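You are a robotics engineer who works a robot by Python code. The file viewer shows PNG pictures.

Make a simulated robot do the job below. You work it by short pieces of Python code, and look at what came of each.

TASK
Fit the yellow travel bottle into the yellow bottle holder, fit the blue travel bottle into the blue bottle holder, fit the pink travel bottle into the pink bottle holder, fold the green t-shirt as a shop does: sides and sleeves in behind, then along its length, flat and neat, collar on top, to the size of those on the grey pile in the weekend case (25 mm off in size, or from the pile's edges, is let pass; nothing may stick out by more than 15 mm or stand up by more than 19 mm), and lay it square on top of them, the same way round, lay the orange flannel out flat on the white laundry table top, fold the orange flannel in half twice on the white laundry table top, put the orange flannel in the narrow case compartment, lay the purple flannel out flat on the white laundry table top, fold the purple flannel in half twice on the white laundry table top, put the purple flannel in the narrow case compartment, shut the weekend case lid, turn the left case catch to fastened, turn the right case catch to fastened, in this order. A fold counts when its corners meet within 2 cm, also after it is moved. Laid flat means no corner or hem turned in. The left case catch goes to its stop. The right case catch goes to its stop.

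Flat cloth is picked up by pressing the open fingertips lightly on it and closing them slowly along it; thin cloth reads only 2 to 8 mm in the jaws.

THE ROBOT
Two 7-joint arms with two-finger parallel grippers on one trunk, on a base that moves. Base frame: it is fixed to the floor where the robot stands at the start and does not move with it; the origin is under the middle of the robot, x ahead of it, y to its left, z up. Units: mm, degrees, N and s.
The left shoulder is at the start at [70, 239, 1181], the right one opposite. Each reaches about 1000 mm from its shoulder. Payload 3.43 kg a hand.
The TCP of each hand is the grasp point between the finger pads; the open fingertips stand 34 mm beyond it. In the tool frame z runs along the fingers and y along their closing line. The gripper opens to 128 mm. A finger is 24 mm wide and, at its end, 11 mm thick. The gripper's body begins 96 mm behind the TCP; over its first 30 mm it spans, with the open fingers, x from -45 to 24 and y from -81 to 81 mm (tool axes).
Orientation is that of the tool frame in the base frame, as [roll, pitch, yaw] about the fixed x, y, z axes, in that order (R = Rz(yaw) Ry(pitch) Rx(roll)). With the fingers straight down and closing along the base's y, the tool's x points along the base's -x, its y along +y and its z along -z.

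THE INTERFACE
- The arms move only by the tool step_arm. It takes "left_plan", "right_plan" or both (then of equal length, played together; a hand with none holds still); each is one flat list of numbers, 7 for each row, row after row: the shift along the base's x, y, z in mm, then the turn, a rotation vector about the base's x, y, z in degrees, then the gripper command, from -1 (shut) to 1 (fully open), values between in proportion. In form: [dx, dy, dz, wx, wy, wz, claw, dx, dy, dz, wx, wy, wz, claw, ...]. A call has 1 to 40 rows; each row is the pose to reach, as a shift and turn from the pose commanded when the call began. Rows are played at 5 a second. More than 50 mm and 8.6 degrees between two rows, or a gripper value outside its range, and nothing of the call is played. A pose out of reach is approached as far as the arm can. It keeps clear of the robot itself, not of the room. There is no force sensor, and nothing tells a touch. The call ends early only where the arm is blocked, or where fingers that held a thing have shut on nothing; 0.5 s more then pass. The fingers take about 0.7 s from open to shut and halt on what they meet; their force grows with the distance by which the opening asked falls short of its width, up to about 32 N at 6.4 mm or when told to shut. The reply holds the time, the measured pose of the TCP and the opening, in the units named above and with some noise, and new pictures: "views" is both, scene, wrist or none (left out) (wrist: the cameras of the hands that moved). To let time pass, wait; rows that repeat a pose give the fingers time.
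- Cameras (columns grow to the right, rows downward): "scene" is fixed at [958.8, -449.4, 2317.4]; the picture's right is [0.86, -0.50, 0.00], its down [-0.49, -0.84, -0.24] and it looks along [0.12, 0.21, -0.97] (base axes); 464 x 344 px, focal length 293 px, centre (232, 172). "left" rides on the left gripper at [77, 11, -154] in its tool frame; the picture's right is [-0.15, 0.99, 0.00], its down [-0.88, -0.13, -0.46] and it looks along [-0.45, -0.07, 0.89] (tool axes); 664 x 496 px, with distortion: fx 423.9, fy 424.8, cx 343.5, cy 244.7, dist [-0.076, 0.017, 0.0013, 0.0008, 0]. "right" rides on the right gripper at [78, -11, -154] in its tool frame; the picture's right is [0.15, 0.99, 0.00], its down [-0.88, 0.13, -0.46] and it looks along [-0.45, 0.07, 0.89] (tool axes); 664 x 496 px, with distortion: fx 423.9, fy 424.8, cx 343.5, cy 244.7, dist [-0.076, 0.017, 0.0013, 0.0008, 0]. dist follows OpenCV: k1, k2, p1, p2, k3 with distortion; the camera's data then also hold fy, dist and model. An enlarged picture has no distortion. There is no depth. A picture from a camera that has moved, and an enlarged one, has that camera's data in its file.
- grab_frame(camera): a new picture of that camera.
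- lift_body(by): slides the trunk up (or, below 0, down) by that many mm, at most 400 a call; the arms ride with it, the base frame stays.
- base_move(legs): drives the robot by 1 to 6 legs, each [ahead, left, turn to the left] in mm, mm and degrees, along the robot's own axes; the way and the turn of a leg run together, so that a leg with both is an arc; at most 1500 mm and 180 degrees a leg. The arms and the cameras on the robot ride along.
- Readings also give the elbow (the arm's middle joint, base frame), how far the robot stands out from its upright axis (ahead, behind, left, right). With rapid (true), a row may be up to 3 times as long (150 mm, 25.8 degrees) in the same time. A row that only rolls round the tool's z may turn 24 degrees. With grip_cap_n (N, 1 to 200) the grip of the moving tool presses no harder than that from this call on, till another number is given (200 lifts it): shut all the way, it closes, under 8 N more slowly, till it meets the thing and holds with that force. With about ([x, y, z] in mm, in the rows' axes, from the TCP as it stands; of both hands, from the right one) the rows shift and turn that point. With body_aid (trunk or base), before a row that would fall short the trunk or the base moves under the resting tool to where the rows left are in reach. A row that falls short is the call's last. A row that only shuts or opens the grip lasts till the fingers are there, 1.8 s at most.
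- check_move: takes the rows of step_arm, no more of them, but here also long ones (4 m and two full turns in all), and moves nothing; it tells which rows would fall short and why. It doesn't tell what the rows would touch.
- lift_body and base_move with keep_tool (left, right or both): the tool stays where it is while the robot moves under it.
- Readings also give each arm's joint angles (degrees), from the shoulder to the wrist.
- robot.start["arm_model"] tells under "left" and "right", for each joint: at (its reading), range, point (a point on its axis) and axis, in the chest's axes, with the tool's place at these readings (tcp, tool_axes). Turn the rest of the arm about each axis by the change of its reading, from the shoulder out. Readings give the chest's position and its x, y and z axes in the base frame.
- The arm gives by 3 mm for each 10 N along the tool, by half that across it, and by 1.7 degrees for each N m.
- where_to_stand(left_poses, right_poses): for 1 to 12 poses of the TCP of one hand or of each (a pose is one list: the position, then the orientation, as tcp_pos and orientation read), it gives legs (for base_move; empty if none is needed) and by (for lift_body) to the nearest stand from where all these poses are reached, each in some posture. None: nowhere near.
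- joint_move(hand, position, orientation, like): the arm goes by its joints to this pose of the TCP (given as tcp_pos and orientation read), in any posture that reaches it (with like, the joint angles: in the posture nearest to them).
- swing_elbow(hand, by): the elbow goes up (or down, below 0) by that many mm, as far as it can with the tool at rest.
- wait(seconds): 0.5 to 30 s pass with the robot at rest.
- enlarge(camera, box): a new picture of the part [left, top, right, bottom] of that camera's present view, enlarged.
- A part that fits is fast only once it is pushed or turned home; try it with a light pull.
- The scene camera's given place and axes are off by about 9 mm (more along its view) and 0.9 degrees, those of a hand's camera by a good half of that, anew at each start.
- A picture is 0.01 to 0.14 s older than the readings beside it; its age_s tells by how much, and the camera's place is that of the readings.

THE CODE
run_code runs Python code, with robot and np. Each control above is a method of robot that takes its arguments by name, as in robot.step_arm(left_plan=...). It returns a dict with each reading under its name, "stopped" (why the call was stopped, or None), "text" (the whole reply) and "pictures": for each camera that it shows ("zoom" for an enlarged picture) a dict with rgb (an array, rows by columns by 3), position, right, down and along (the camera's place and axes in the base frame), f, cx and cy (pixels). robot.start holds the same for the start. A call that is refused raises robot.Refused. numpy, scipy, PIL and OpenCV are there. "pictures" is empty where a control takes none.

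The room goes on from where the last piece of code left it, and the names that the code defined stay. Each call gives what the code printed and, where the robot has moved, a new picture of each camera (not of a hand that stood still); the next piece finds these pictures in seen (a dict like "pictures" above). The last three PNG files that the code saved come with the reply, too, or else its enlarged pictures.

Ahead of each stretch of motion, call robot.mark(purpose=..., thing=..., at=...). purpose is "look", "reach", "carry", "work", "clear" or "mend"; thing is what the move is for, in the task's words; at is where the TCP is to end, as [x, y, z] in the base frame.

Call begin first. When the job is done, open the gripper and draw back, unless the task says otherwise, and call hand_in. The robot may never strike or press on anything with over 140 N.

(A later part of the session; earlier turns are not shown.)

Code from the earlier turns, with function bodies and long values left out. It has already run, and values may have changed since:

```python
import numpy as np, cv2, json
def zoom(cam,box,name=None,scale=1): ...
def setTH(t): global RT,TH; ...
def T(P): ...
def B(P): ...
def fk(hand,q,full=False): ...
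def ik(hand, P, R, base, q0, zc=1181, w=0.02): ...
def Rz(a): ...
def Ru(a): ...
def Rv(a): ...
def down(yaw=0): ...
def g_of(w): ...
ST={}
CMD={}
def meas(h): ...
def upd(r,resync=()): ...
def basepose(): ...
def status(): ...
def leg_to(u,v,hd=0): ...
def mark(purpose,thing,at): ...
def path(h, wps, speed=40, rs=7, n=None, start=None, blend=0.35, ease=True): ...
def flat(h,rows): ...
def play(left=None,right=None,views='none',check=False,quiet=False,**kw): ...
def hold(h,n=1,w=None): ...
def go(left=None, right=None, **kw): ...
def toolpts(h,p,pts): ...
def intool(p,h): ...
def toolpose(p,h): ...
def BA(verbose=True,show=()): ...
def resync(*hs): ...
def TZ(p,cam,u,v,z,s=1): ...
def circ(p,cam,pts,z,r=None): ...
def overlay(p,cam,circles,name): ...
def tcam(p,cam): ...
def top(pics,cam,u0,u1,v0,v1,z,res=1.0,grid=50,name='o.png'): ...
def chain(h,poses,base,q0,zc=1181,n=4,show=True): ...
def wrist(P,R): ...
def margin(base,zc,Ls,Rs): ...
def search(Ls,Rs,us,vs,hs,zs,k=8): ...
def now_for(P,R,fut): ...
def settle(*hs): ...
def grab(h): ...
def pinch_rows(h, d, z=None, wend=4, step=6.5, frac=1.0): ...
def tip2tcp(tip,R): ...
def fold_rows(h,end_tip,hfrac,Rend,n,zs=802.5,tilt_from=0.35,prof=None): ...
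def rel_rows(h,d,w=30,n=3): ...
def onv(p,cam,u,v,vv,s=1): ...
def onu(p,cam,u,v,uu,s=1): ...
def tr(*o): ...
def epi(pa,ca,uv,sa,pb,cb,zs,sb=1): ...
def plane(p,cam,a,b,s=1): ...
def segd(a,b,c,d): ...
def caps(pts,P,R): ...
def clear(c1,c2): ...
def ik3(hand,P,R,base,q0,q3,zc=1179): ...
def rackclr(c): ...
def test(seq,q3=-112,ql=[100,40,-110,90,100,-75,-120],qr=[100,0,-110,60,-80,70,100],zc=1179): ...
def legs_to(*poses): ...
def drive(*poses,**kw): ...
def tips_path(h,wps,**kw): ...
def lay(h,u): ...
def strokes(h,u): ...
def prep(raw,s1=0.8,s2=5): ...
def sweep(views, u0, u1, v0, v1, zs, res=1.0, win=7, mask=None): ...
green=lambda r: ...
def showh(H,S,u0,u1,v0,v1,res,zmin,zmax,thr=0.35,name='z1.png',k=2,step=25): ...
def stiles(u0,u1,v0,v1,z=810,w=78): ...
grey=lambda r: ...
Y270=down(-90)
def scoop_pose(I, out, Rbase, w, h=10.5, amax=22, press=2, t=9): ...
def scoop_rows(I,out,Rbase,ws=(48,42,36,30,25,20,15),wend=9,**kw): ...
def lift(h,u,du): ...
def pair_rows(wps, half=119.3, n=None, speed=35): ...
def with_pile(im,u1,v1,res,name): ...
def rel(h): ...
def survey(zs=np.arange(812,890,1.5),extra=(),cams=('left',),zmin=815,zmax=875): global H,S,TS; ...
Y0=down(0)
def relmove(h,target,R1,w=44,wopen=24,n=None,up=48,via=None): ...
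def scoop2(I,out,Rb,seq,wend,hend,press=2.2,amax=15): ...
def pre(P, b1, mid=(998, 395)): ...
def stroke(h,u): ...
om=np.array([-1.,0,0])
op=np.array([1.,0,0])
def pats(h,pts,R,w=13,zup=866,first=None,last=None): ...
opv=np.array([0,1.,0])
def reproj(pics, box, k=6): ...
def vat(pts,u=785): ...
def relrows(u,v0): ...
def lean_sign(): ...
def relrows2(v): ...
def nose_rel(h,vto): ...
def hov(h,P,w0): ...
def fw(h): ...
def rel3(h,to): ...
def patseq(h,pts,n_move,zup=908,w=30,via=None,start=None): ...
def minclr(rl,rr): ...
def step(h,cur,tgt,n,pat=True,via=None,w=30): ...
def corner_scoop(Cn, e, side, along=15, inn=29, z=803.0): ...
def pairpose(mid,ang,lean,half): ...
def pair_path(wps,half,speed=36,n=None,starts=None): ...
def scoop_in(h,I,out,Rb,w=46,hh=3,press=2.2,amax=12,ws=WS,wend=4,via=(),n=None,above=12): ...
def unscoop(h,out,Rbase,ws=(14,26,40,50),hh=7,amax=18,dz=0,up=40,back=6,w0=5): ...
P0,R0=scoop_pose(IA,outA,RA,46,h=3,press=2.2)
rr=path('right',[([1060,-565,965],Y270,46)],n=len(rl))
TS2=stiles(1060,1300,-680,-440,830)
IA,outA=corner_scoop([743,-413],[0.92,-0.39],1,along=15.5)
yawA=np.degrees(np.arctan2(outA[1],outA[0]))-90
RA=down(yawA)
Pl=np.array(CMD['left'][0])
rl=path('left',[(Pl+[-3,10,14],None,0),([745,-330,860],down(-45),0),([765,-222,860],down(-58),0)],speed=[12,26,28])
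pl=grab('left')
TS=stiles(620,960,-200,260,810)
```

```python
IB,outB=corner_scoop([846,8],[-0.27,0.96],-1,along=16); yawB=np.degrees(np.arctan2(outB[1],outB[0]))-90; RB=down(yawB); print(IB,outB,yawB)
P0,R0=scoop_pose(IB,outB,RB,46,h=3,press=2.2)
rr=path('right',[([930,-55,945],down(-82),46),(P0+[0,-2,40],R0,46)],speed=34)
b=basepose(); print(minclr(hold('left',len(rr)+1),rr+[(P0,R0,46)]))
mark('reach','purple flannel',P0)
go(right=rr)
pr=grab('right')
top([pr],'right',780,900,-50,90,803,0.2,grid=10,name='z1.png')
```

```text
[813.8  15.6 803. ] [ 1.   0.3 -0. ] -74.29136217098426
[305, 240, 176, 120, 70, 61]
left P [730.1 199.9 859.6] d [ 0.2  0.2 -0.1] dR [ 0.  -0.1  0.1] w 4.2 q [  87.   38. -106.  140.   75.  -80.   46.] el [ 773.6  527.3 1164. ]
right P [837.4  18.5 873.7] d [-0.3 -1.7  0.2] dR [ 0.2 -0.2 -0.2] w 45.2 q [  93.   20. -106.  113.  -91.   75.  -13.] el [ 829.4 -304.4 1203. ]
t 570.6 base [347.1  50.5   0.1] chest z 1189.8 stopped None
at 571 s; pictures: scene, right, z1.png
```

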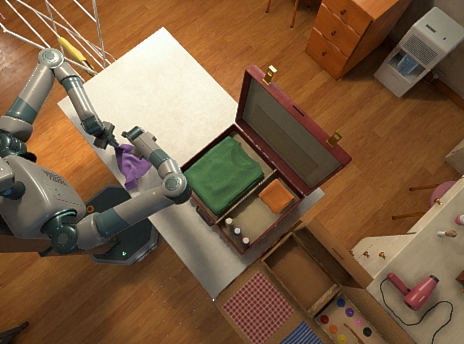

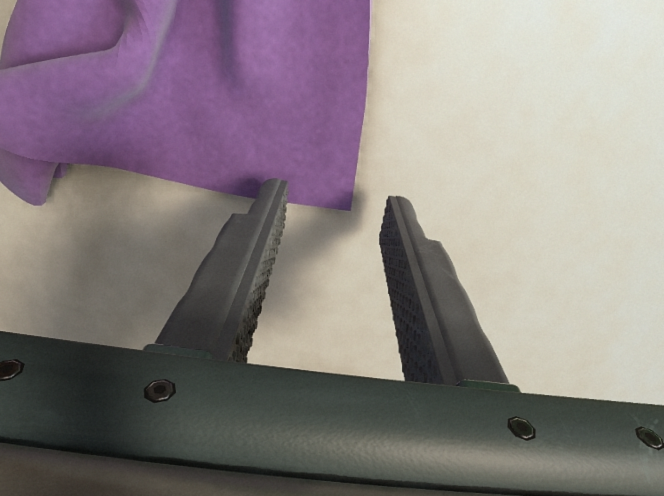

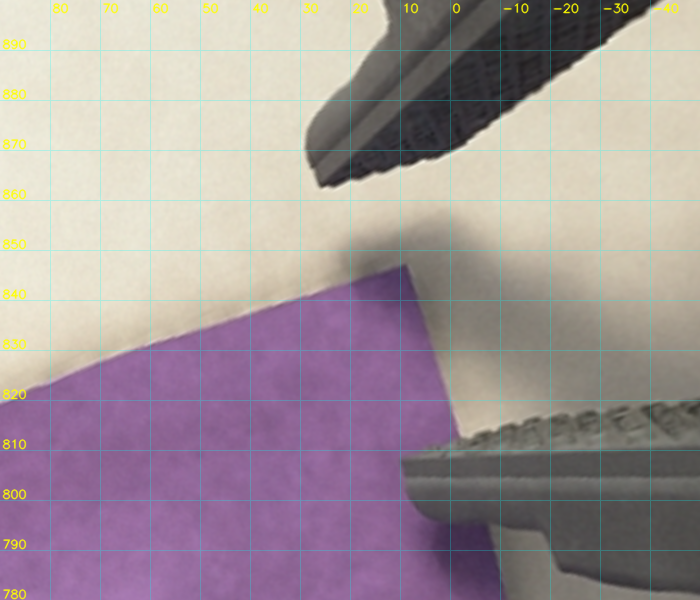

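```python
IB,outB=corner_scoop([847,8.5],[-0.3,0.954],-1,along=17); yawB=np.degrees(np.arctan2(outB[1],outB[0]))-90; RB=down(yawB)
go(right=scoop_in('right',IB,outB,RB))
z=zoom('right',[220,110,460,290],'z2.png',1.0)
assert 3<ST['right_gripper_width']<7
rl,rr=pair_path([((782,104,870),113,-5,104),((775,88,980),100,-5,108),((768,76,1070),90,0,109)],109,speed=[22,30,30])
print(len(rl),minclr(rl,rr))
mark('work','purple flannel',rl[-1][0])
go(left=rl,right=rr)
z=zoom('scene',[70,110,190,210],'z1.png',1.6)
```

```text
left P [730.1 200.  859.6] d [ 0.2  0.3 -0.1] dR [ 0.  -0.1  0.1] w 4.2 q [  87.   38. -106.  140.   75.  -80.   46.] el [ 773.6  527.3 1164. ]
right P [825.3  17.6 836. ] d [ 2.5 -1.1  2.4] dR [ 0.2 -0.4  0. ] w 5.7 q [  89.   18. -108.  106.  -85.   76.  -21.] el [ 833.2 -288.8 1174. ]
t 573.5 base [347.1  50.6  -0. ] chest z 1188.4 stopped None
13 [62, 55, 54, 59, 62, 63, 63]
left P [ 768.3  184.7 1104.5] d [ 0.3 -0.3  0.5] dR [-0.1  0.1 -0.1] w 4.2 q [112.  37. -88. 130. 113. -90.   3.] el [ 750.4  522.3 1326. ]
right P [ 768.5  -35.2 1104.4] d [ 0.5 -2.2  0.4] dR [ 0.   0.1 -0. ] w 5.3 q [117.  30. -94. 127. -66.  84.   5.] el [ 762.4 -372.7 1364. ]
t 576.6 base [347.1  50.6  -0. ] chest z 1189.7 stopped None
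at 577 s; pictures: scene, right, left, z2.png, z1.png
```

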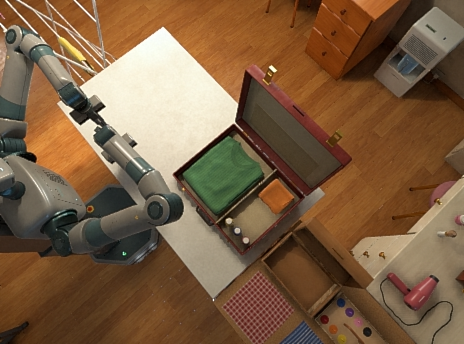

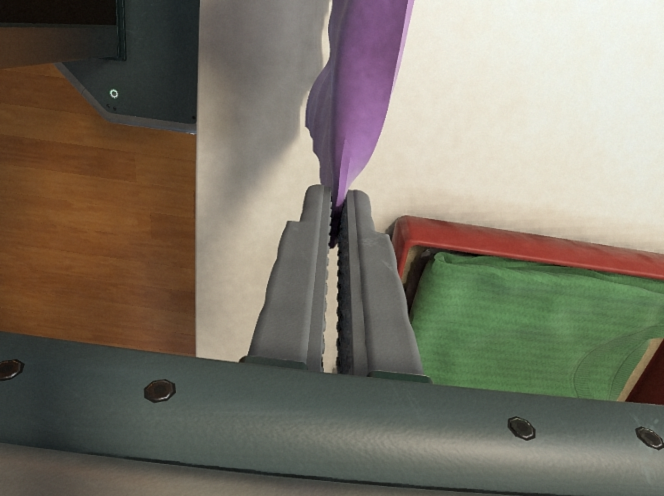

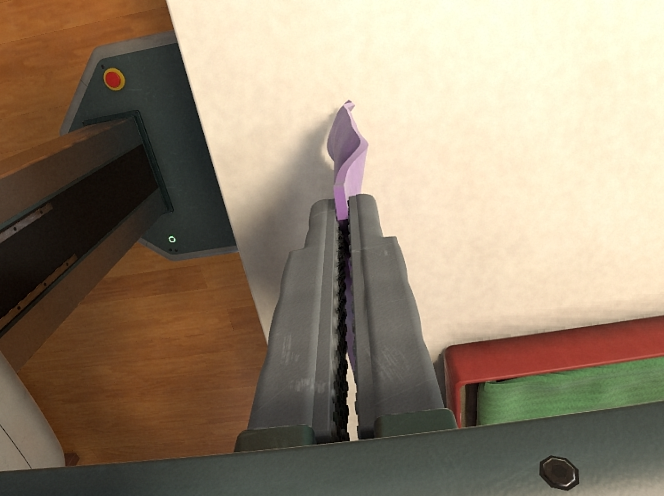

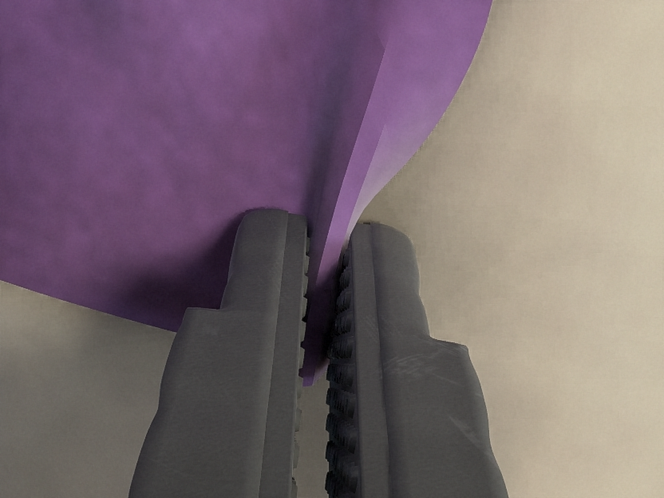

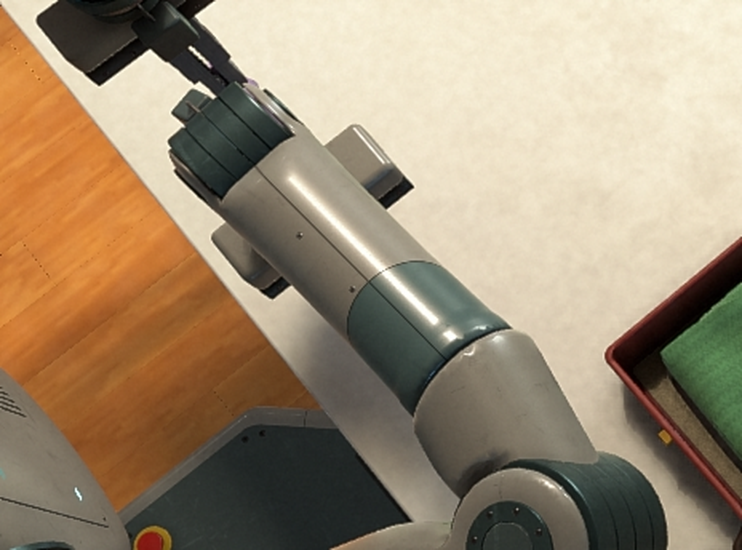

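```python
VM=74
rl,rr=pair_path([((795,VM,1035),90,-2,113),((863,VM,981),90,-8),((936,VM,915),90,-14),((995,VM,848),90,-18),((1031,VM,808),90,-18)],115,speed=[24,28,28,24,14])
mark('work','purple flannel',rl[-1][0])
go(left=rl,right=rr)
TS=stiles(730,1100,-100,240,803)
top(TS,'scene',710,1110,-130,270,803,0.6,name='z1.png')
```

```text
left P [1042.   188.5  839.8] d [ 0.5 -0.5 -0.5] dR [-0.2 -0.3 -0.2] w 4.2 q [ 83.  16. -98.  55. 101. -92. -52.] el [ 833.7  374.4 1138. ]
right P [1042.2  -43.   840.4] d [ 0.7 -2.   0.1] dR [ 0.1  0.1 -0. ] w 5.5 q [  85.   10. -104.   51.  -73.   89.  -51.] el [ 840.3 -232.2 1150. ]
t 581.3 base [347.1  50.5  -0. ] chest z 1195.0 stopped None
at 581 s; pictures: scene, right, left, z1.png
```

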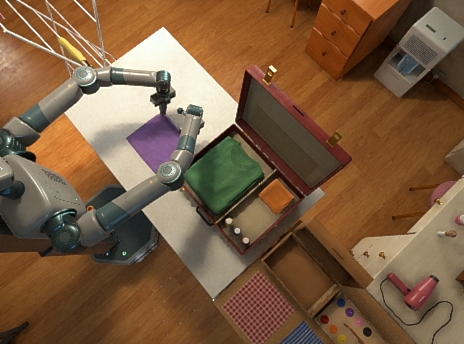

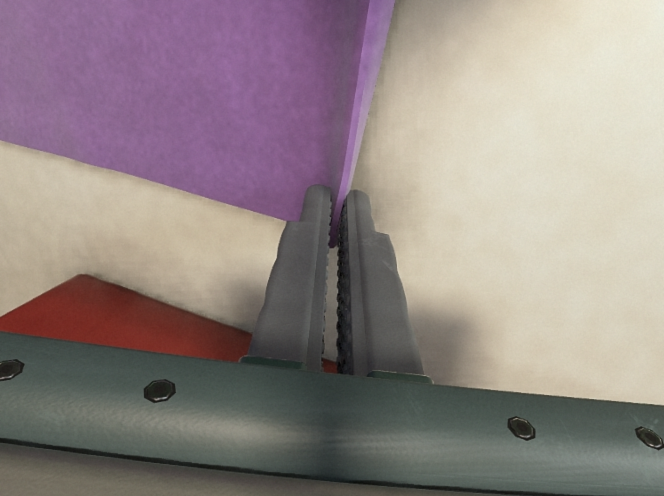

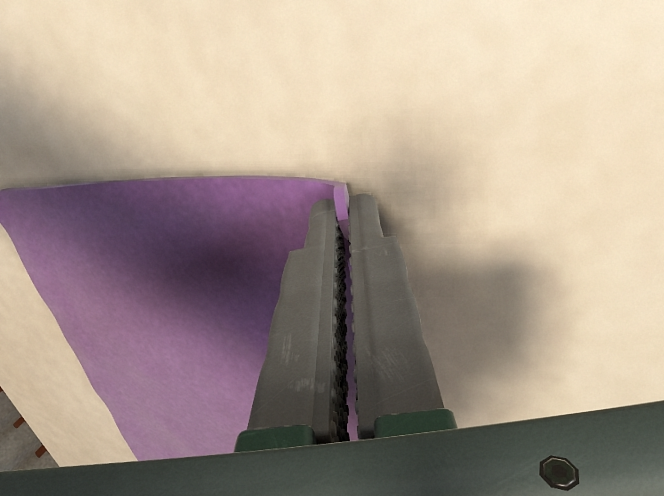

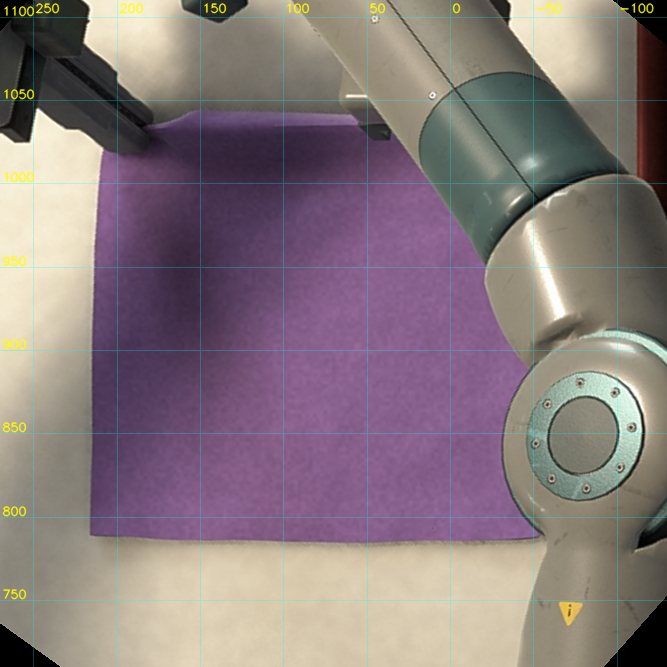

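```python
rl=unscoop('left',op,Y270); rr=unscoop('right',op,Y270)
mark('clear','purple flannel',rl[-1][0])
go(left=rl,right=rr)
pl=grab('left'); pr=grab('right')
TS=stiles(730,1100,-100,240,803)
top(TS,'scene',710,1110,-130,270,803,0.6,name='z1.png')
top([pl],'left',750,1090,-90,250,803,0.5,name='z2.png')
top([pr],'right',750,1090,-90,250,803,0.5,name='z3.png')
```

```text
left P [1064.   188.9  879.4] d [ 0.5 -0.1 -0.2] dR [ 0.1 -0.1 -0.1] w 50.4 q [ 86.  20. -96.  65.  95. -86. -45.] el [ 829.8  403.5 1167. ]
right P [1063.1  -42.7  879.5] d [-0.4 -1.7 -0.1] dR [-0.2 -0.  -0. ] w 50.0 q [  90.   14. -104.   62.  -79.   82.  -43.] el [ 838.8 -263.4 1186. ]
t 584.1 base [347.1  50.5  -0. ] chest z 1194.9 stopped None
at 584 s; pictures: scene, right, left, z1.png, z2.png, z3.png
```

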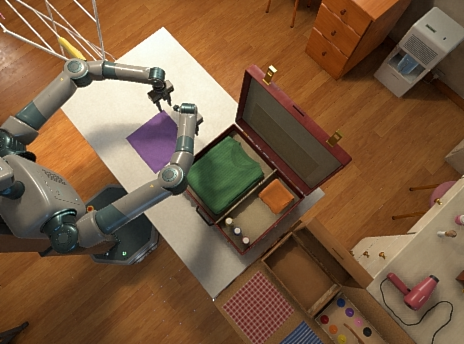

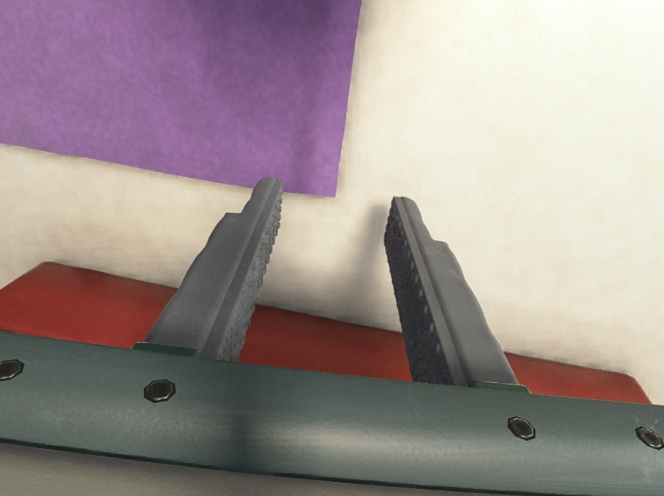

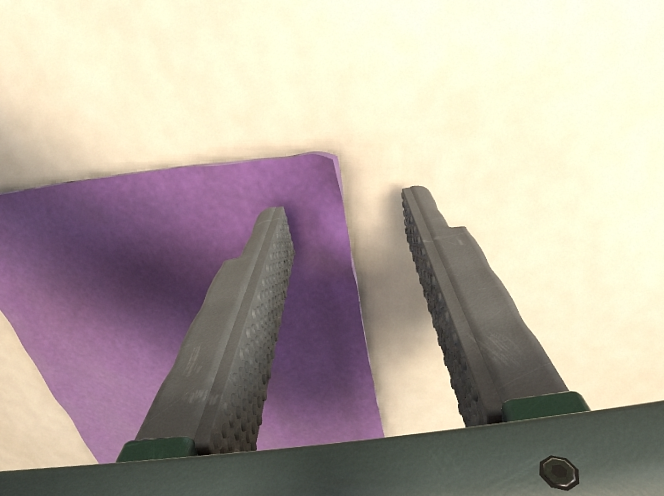

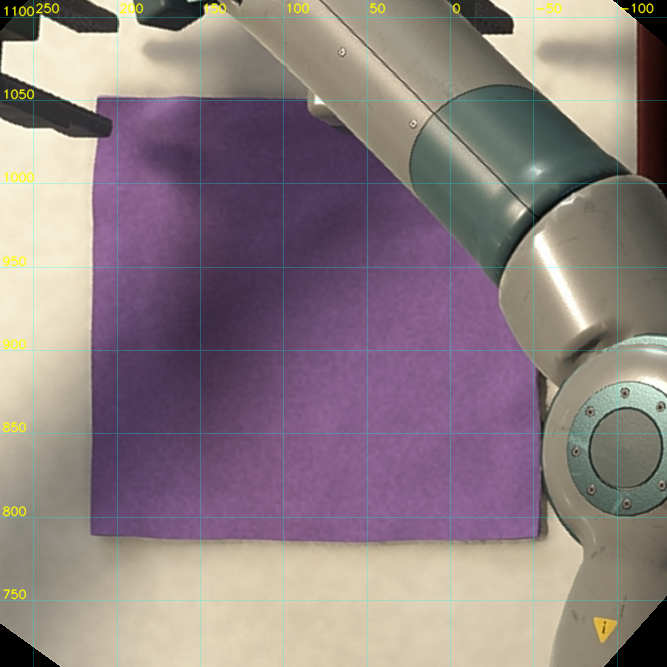

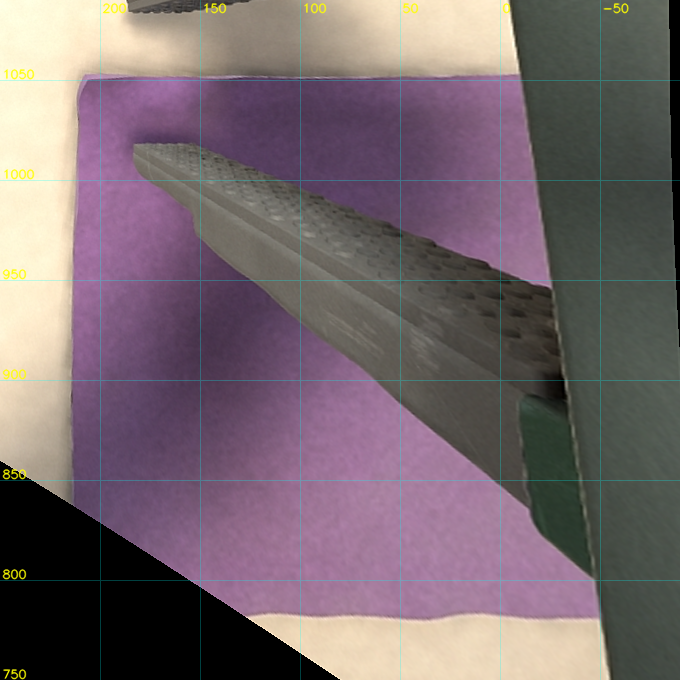

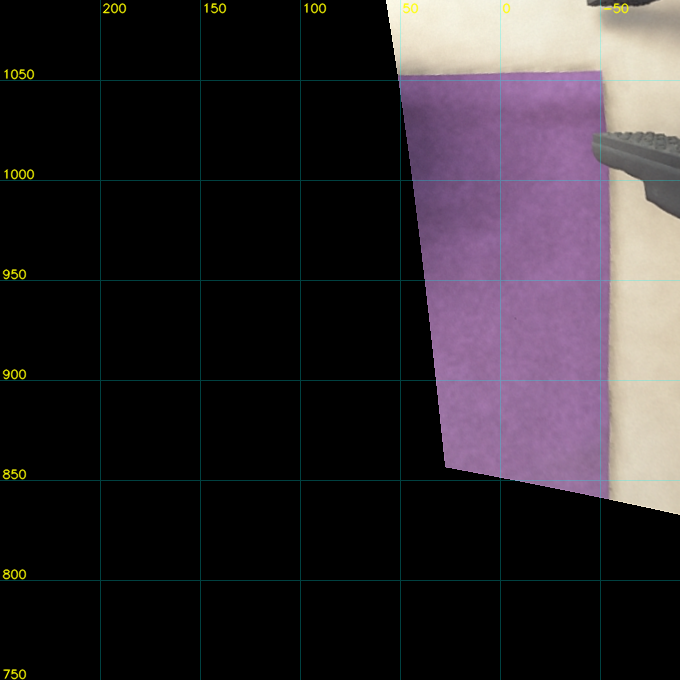

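```python
zl=zoom('left',[270,120,380,202],'z1.png',1.2)
top(TS,'scene',990,1080,150,240,803,0.15,grid=10,name='z2.png')
top([zl],'left',990,1080,150,240,803,0.15,grid=10,name='z3.png')
print(tcam(zl,'left')['position'])
```

```text
[1090.   264.8 1016.3]
at 584 s; pictures: z1.png, z2.png, z3.png
```

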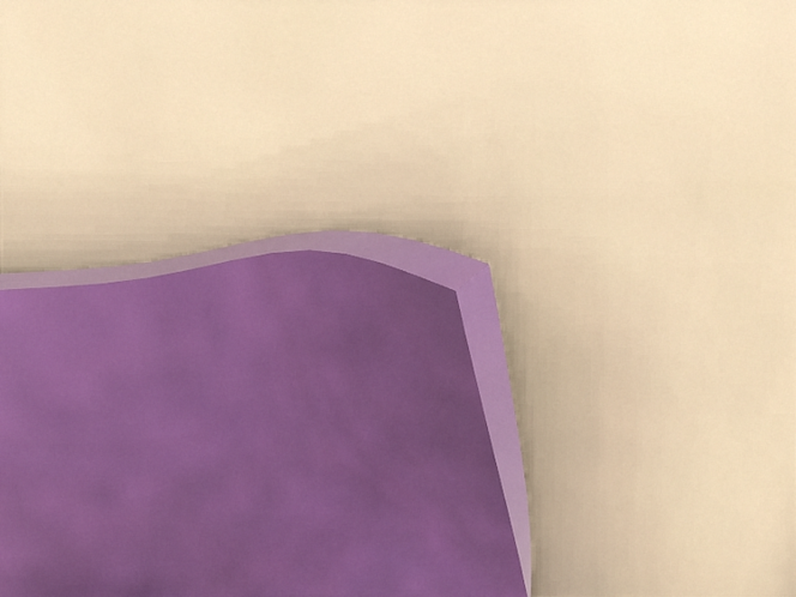

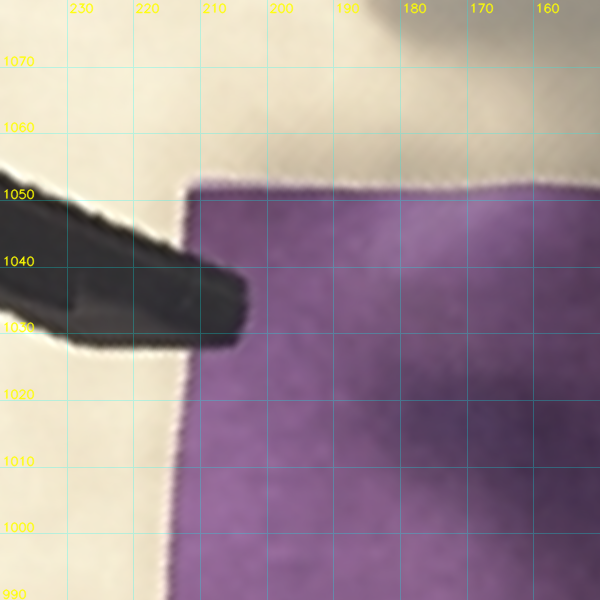

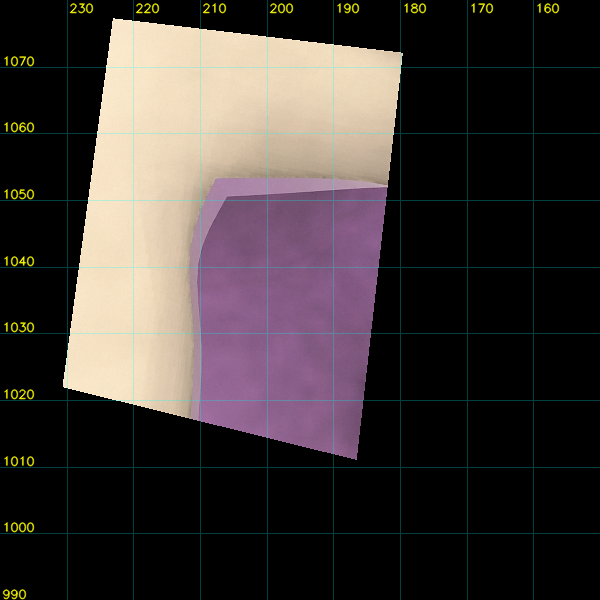

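```python
upd(robot.wait(seconds=1.0))
rl=scoop_in('left',[1024,194,803],op,Y270); rr=scoop_in('right',[1025,-33.5,803],op,Y270,n=len(rl)-9)
mark('reach','purple flannel',rl[-1][0])
go(left=rl,right=rr)
z=zoom('left',[220,110,460,290],'z1.png',1.0); z=zoom('right',[220,110,460,290],'z2.png',1.0)
```

```text
left P [1034.4  193.7  836.1] d [ 1.4 -0.3  2.5] dR [-0.2 -0.6 -0. ] w 4.2 q [ 83.  21. -98.  66.  96. -86. -45.] el [ 824.9  410.5 1141. ]
right P [1035.1  -35.2  836. ] d [ 1.1 -1.7  2.4] dR [ 0.1 -0.4 -0.3] w 4.2 q [  86.   14. -104.   62.  -78.   82.  -43.] el [ 837.5 -259.1 1156. ]
t 588.1 base [347.2  50.6  -0. ] chest z 1193.4 stopped None
at 588 s; pictures: scene, right, left, z1.png, z2.png
```

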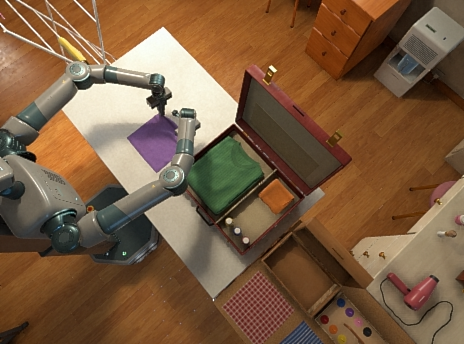

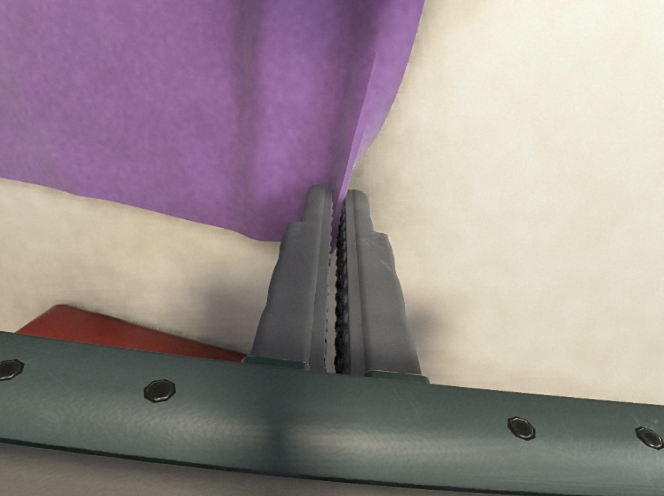

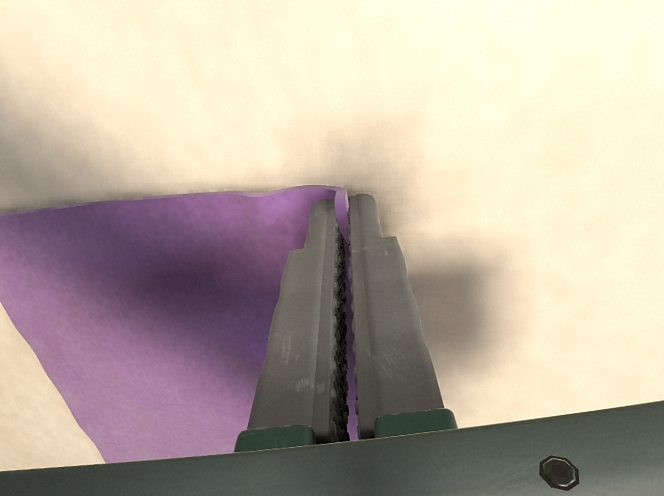

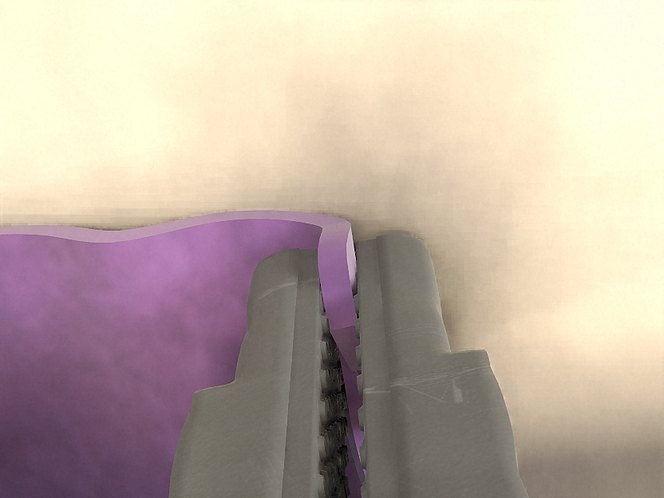

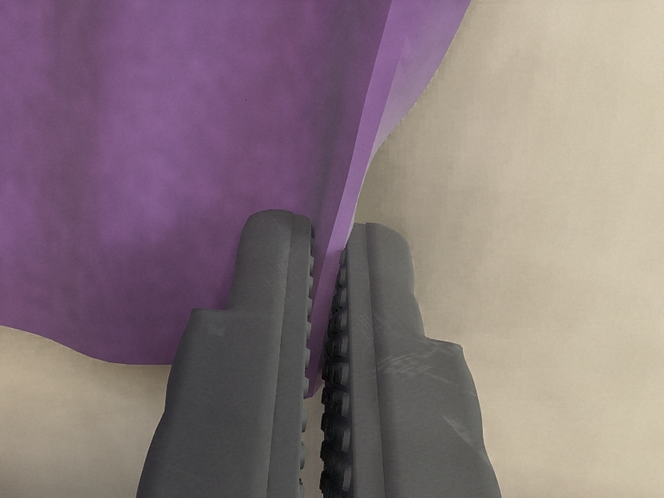

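```python
Rend=Rv(-18)@Y270
rl=fold_rows('left',[816,196.5,821],0.8,Rend,15); rr=fold_rows('right',[815,-35.5,821],0.8,Rend,15)
mark('work','purple flannel',rl[-1][0])
go(left=rl,right=rr)
pl=grab('left'); pr=grab('right')
TS=stiles(730,990,-100,240,803)
top(TS,'scene',710,1010,-130,270,803,0.6,name='z1.png')
top([pl],'left',740,960,60,240,803,0.3,grid=20,name='z2.png')
top([pr],'right',740,960,-120,60,803,0.3,grid=20,name='z3.png')
```

```text
left P [805.3 196.5 853.2] d [-0.2  0.  -0.1] dR [-0.1  0.  -0. ] w 4.0 q [  84.   37. -106.  138.   54.  -85.   15.] el [ 772.3  525.5 1146. ]
right P [803.9 -37.2 852.9] d [-0.6 -1.7 -0.4] dR [-0.2  0.1 -0. ] w 4.2 q [  91.   25. -114.  135. -123.   80.   26.] el [ 816.1 -344.7 1188. ]
t 591.7 base [347.1  50.5  -0. ] chest z 1192.0 stopped None
at 592 s; pictures: scene, right, left, z1.png, z2.png, z3.png
```

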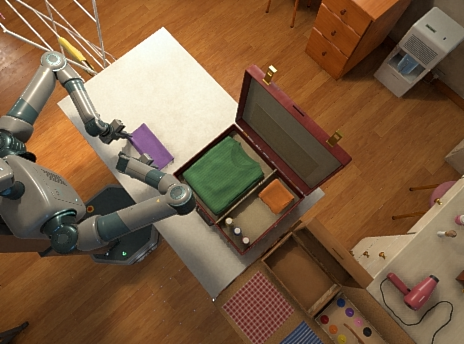

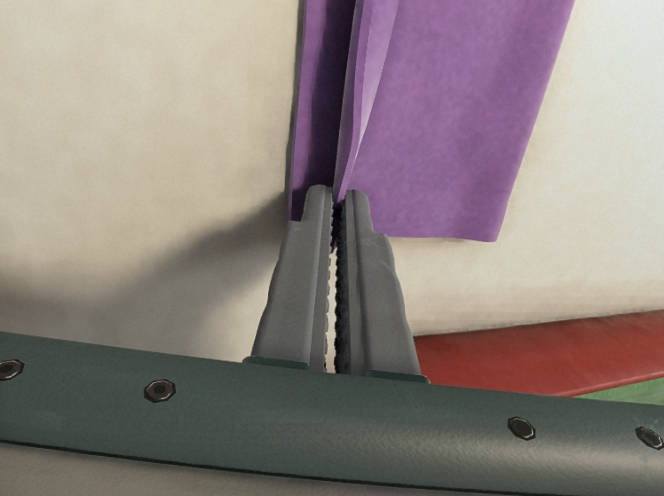

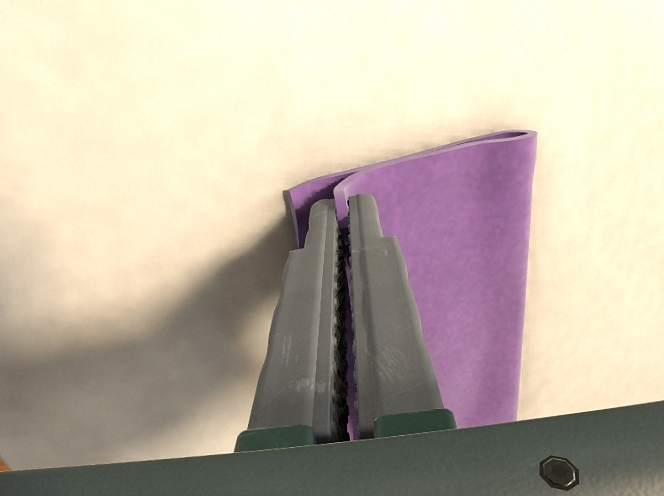

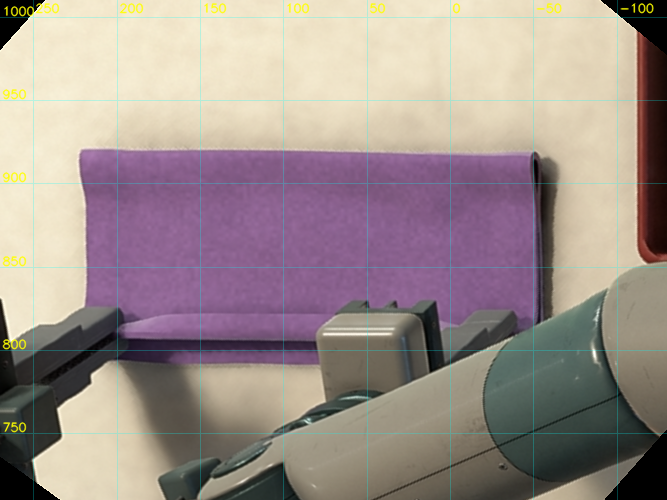

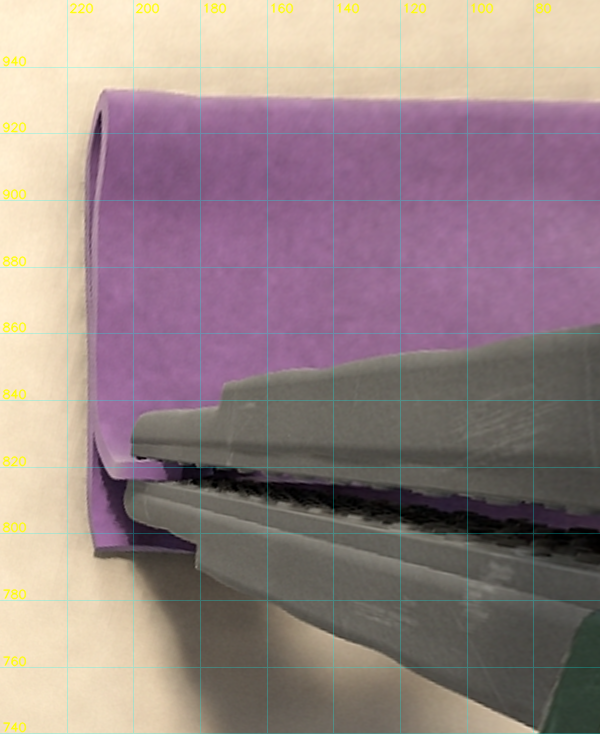

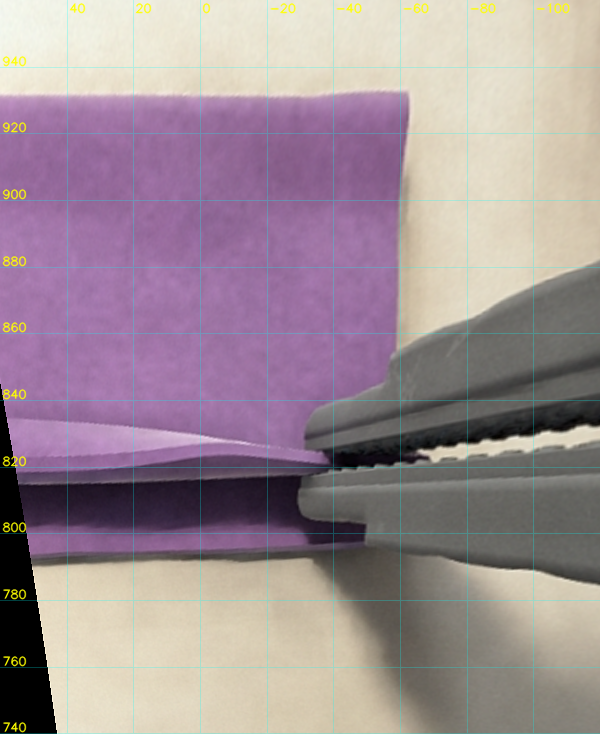

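```python
def both(pts,vl,vr,speed,starts=None):
    out=[]
    for h,v,k in (('left',vl,0),('right',vr,1)):
        out.append(tips_path(h,[([p[0],v,p[1]],Rv(-p[2])@Y270,0) for p in pts],speed=speed,start=starts[k] if starts else None,n=len(out[0]) if out else None))
    return out
rl,rr=both([(830,856,15),(868,892,9),(912,904,3),(948,888,-3)],196.5,-35.5,26)
a,c=both([(905,888,5),(865,866,13),(836,836,20),(822.5,818,22)],197,-36.5,[26,26,20,12],starts=(rl[-1],rr[-1]))
rl+=a; rr+=c; print(len(rl),len(rr))
mark('mend','purple flannel',rl[-1][0])
go(left=rl,right=rr)
pl=grab('left'); pr=grab('right')
TS=stiles(730,990,-100,240,803)
top(TS,'scene',710,1010,-130,270,803,0.6,name='z1.png')
top([pl],'left',740,960,60,240,803,0.3,grid=20,name='z2.png')
top([pr],'right',740,960,-120,60,803,0.3,grid=20,name='z3.png')
```

```text
19 19
left P [809.6 197.1 849.8] d [-0.2  0.1  0.3] dR [-0.1  0.  -0.1] w 4.0 q [  83.   37. -108.  139.   48.  -86.   18.] el [ 772.9  523.4 1140.9]
right P [809.1 -38.5 849.4] d [-0.6 -2.  -0.1] dR [-0.1  0.2  0.2] w 4.2 q [  91.   24. -116.  136. -129.   81.   29.] el [ 818.  -339.9 1187. ]
t 596.0 base [347.1  50.5  -0. ] chest z 1195.4 stopped None
at 596 s; pictures: scene, right, left, z1.png, z2.png, z3.png
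```

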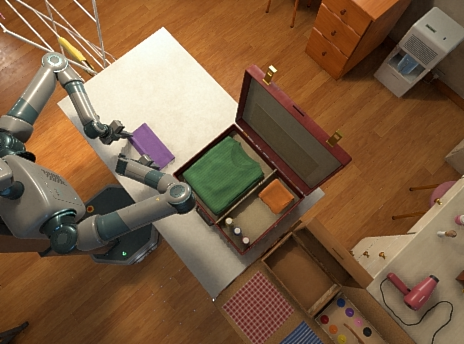

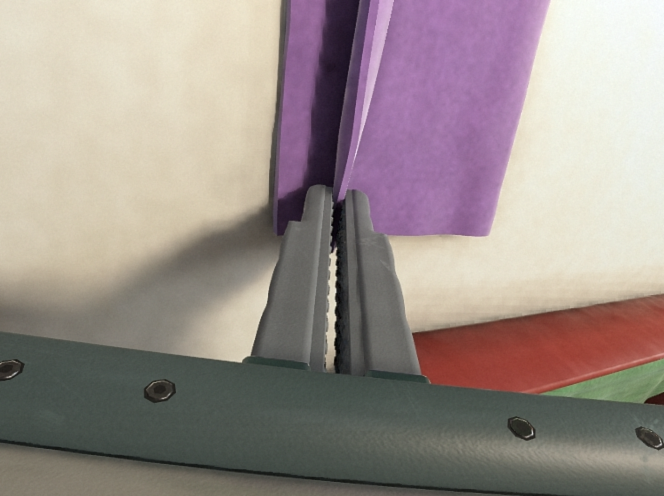

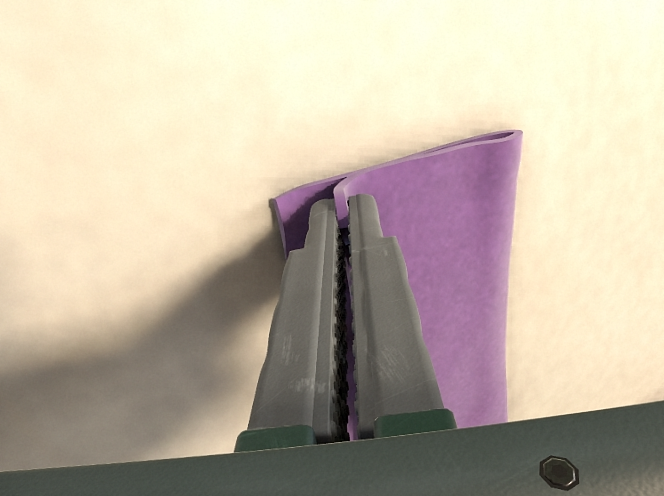

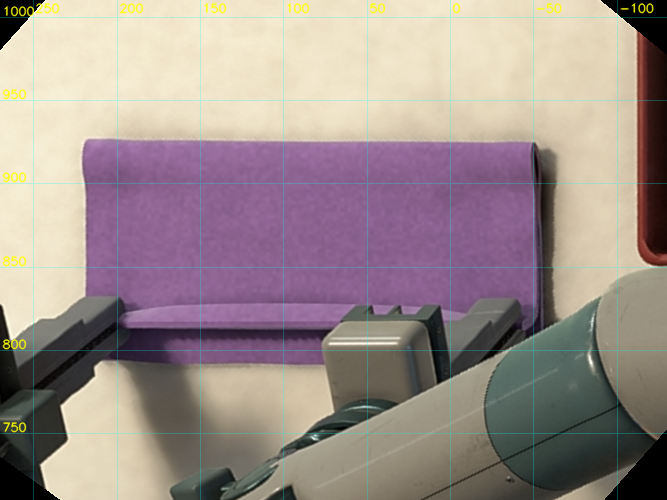

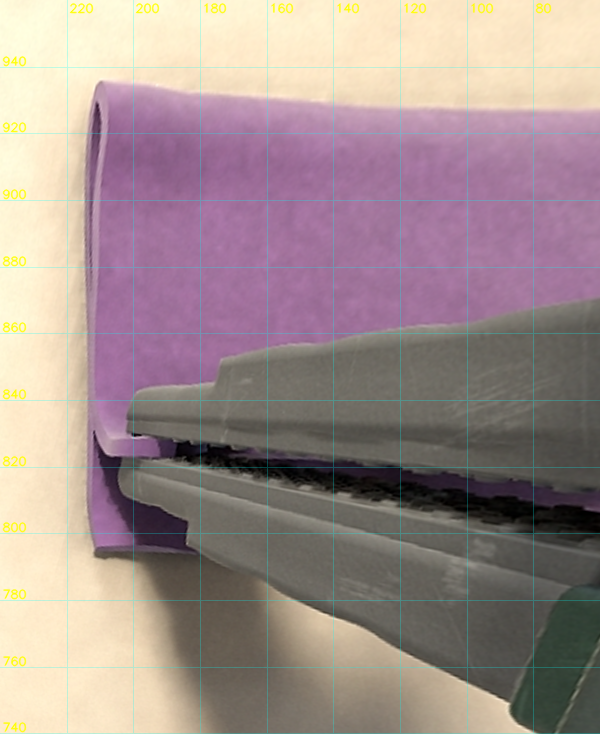

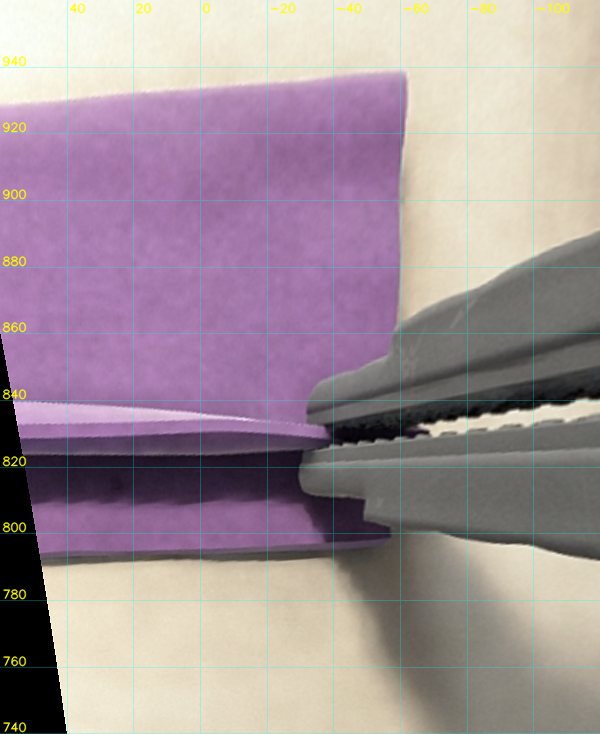

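```python
rl=unscoop('left',om,Y270,ws=(14,26,40,50),hh=6,amax=20,up=36,back=0,dz=-1); rr=unscoop('right',om,Y270,ws=(14,26,40,50),hh=6,amax=20,up=36,back=0,dz=-1)
mark('clear','purple flannel',rl[-1][0])
go(left=rl,right=rr)
pl=grab('left'); pr=grab('right')
TS=stiles(730,990,-100,240,803)
top(TS,'scene',710,1010,-130,270,806,0.6,name='z1.png')
top([pl],'left',740,960,60,240,806,0.3,grid=20,name='z2.png')
top([pr],'right',740,960,-120,60,806,0.3,grid=20,name='z3.png')
```

```text
left P [796.8 196.9 884.8] d [ 0.3 -0.1 -0.4] dR [-0.1 -0.2 -0.1] w 50.0 q [  89.   38. -103.  134.   74.  -81.    7.] el [ 772.   529.6 1182. ]
right P [795.6 -38.8 884.9] d [-0.8 -2.3 -0.3] dR [-0.  -0.2 -0. ] w 50.2 q [  96.   27. -111.  130. -104.   74.   15.] el [ 808.8 -357.6 1227. ]
t 598.1 base [347.1  50.5  -0. ] chest z 1193.5 stopped None
at 598 s; pictures: scene, right, left, z1.png, z2.png, z3.png
```

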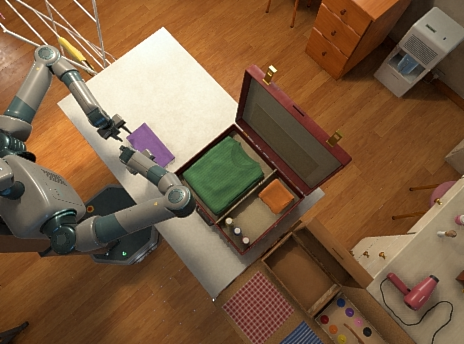

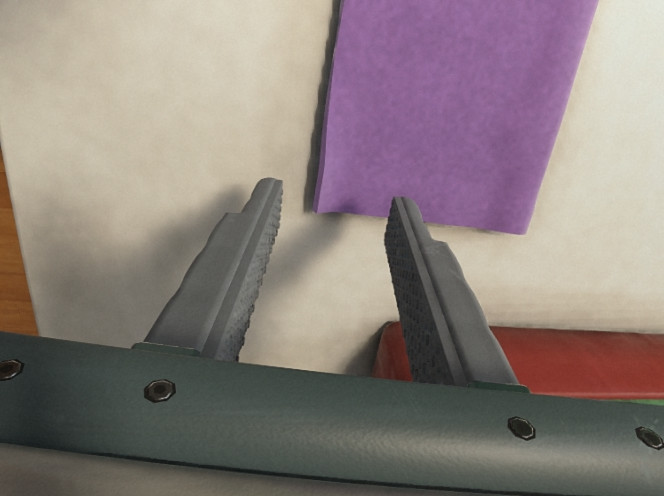

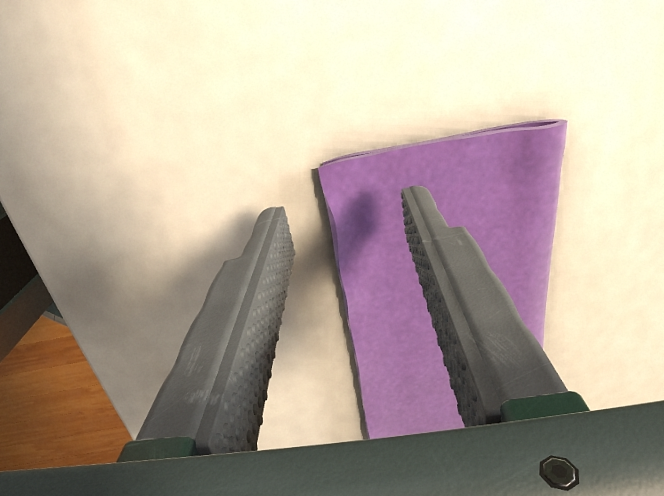

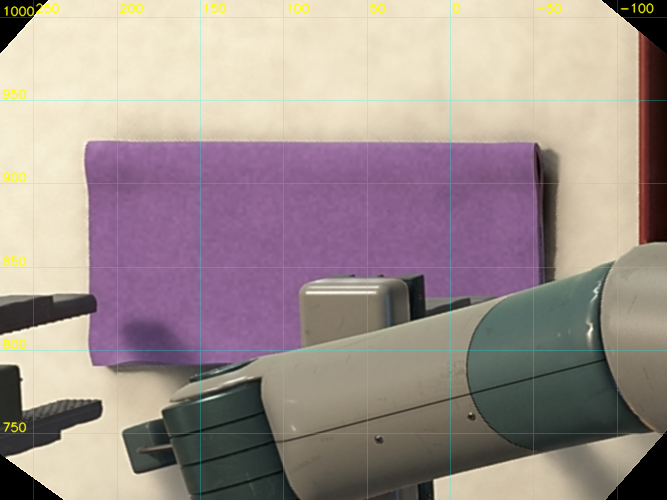

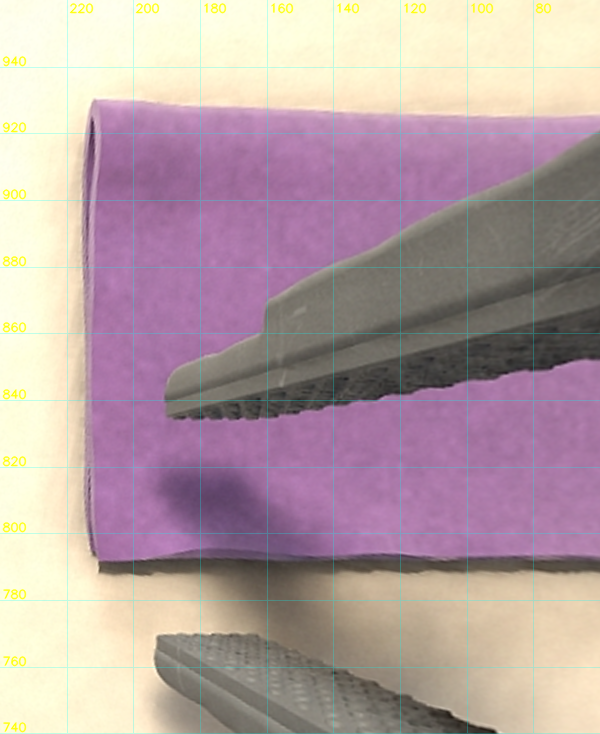

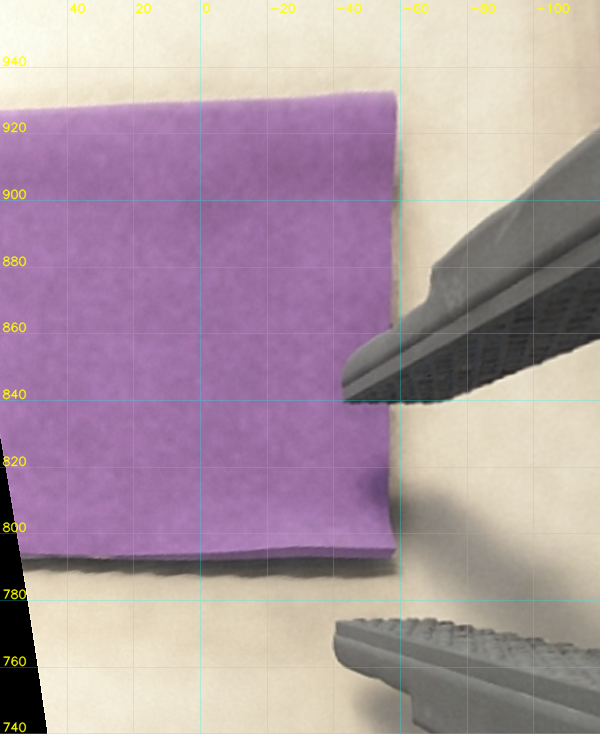

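```python
UM=857
I2=[UM,213-30,806.5]
Ps,Rs=scoop_pose(I2,opv,Y0,48,h=6.5,press=2.2,amax=16)
rl=path('left',[(Ps+[0,0,24],Rs,48)],rs=8)
rr=path('right',[([790,-150,925],None,50),([780,-325,945],Y270,54)],n=len(rl))
b=basepose(); print(len(rl),minclr(rl,rr))
Re=Ru(26)@Y0
test([(b,Ps,Rs,rr[-1][0],rr[-1][1]),(b,tip2tcp([UM,-21.5,829],Re),Re,rr[-1][0],rr[-1][1])],q3=-97,ql=list(ST['left_joint angles']),qr=list(ST['right_joint angles']))
mark('reach','purple flannel',Ps)
go(left=rl,right=rr)
pl=grab('left'); top([pl],'left',770,950,130,250,806,0.25,grid=20,name='z1.png')
TS=stiles(730,990,-100,240,803)
top(TS,'scene',710,1010,-130,270,806,0.5,grid=20,name='z2.png')
```

```text
13 [87, 137, 189, 236, 287, 342, 359]
   [ 81.  42. -97. 118.  80. -75.  77.] 0 [ 752.  555. 1124.] | [ 107.   73. -110.  131.  -89.   84.  -33.] 0 [ 571. -588. 1215.] clr 359 rack 75
   [  82.   -9.  -97.   82.   83. -109.   91.] 0 [ 832.  195. 1115.] | [ 107.   73. -110.  131.  -89.   84.  -33.] 0 [ 571. -588. 1215.] clr 57 rack 402
left P [857.  209.5 859. ] d [ 0.  -1.2 -0.3] dR [ 0.1 -0.  -0.1] w 46.9 q [ 81.  43. -95. 119.  80. -78.  77.] el [ 749.1  555.1 1138. ]
right P [ 779.3 -326.8  944.6] d [-0.7 -1.8 -0.4] dR [0.  0.  0.1] w 53.0 q [ 110.   72. -116.  131.  -90.   81.  -33.] el [ 568.4 -589.  1235. ]
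t 601.9 base [347.1  50.5  -0. ] chest z 1195.6 stopped None
at 602 s; pictures: scene, right, left, z1.png, z2.png
```

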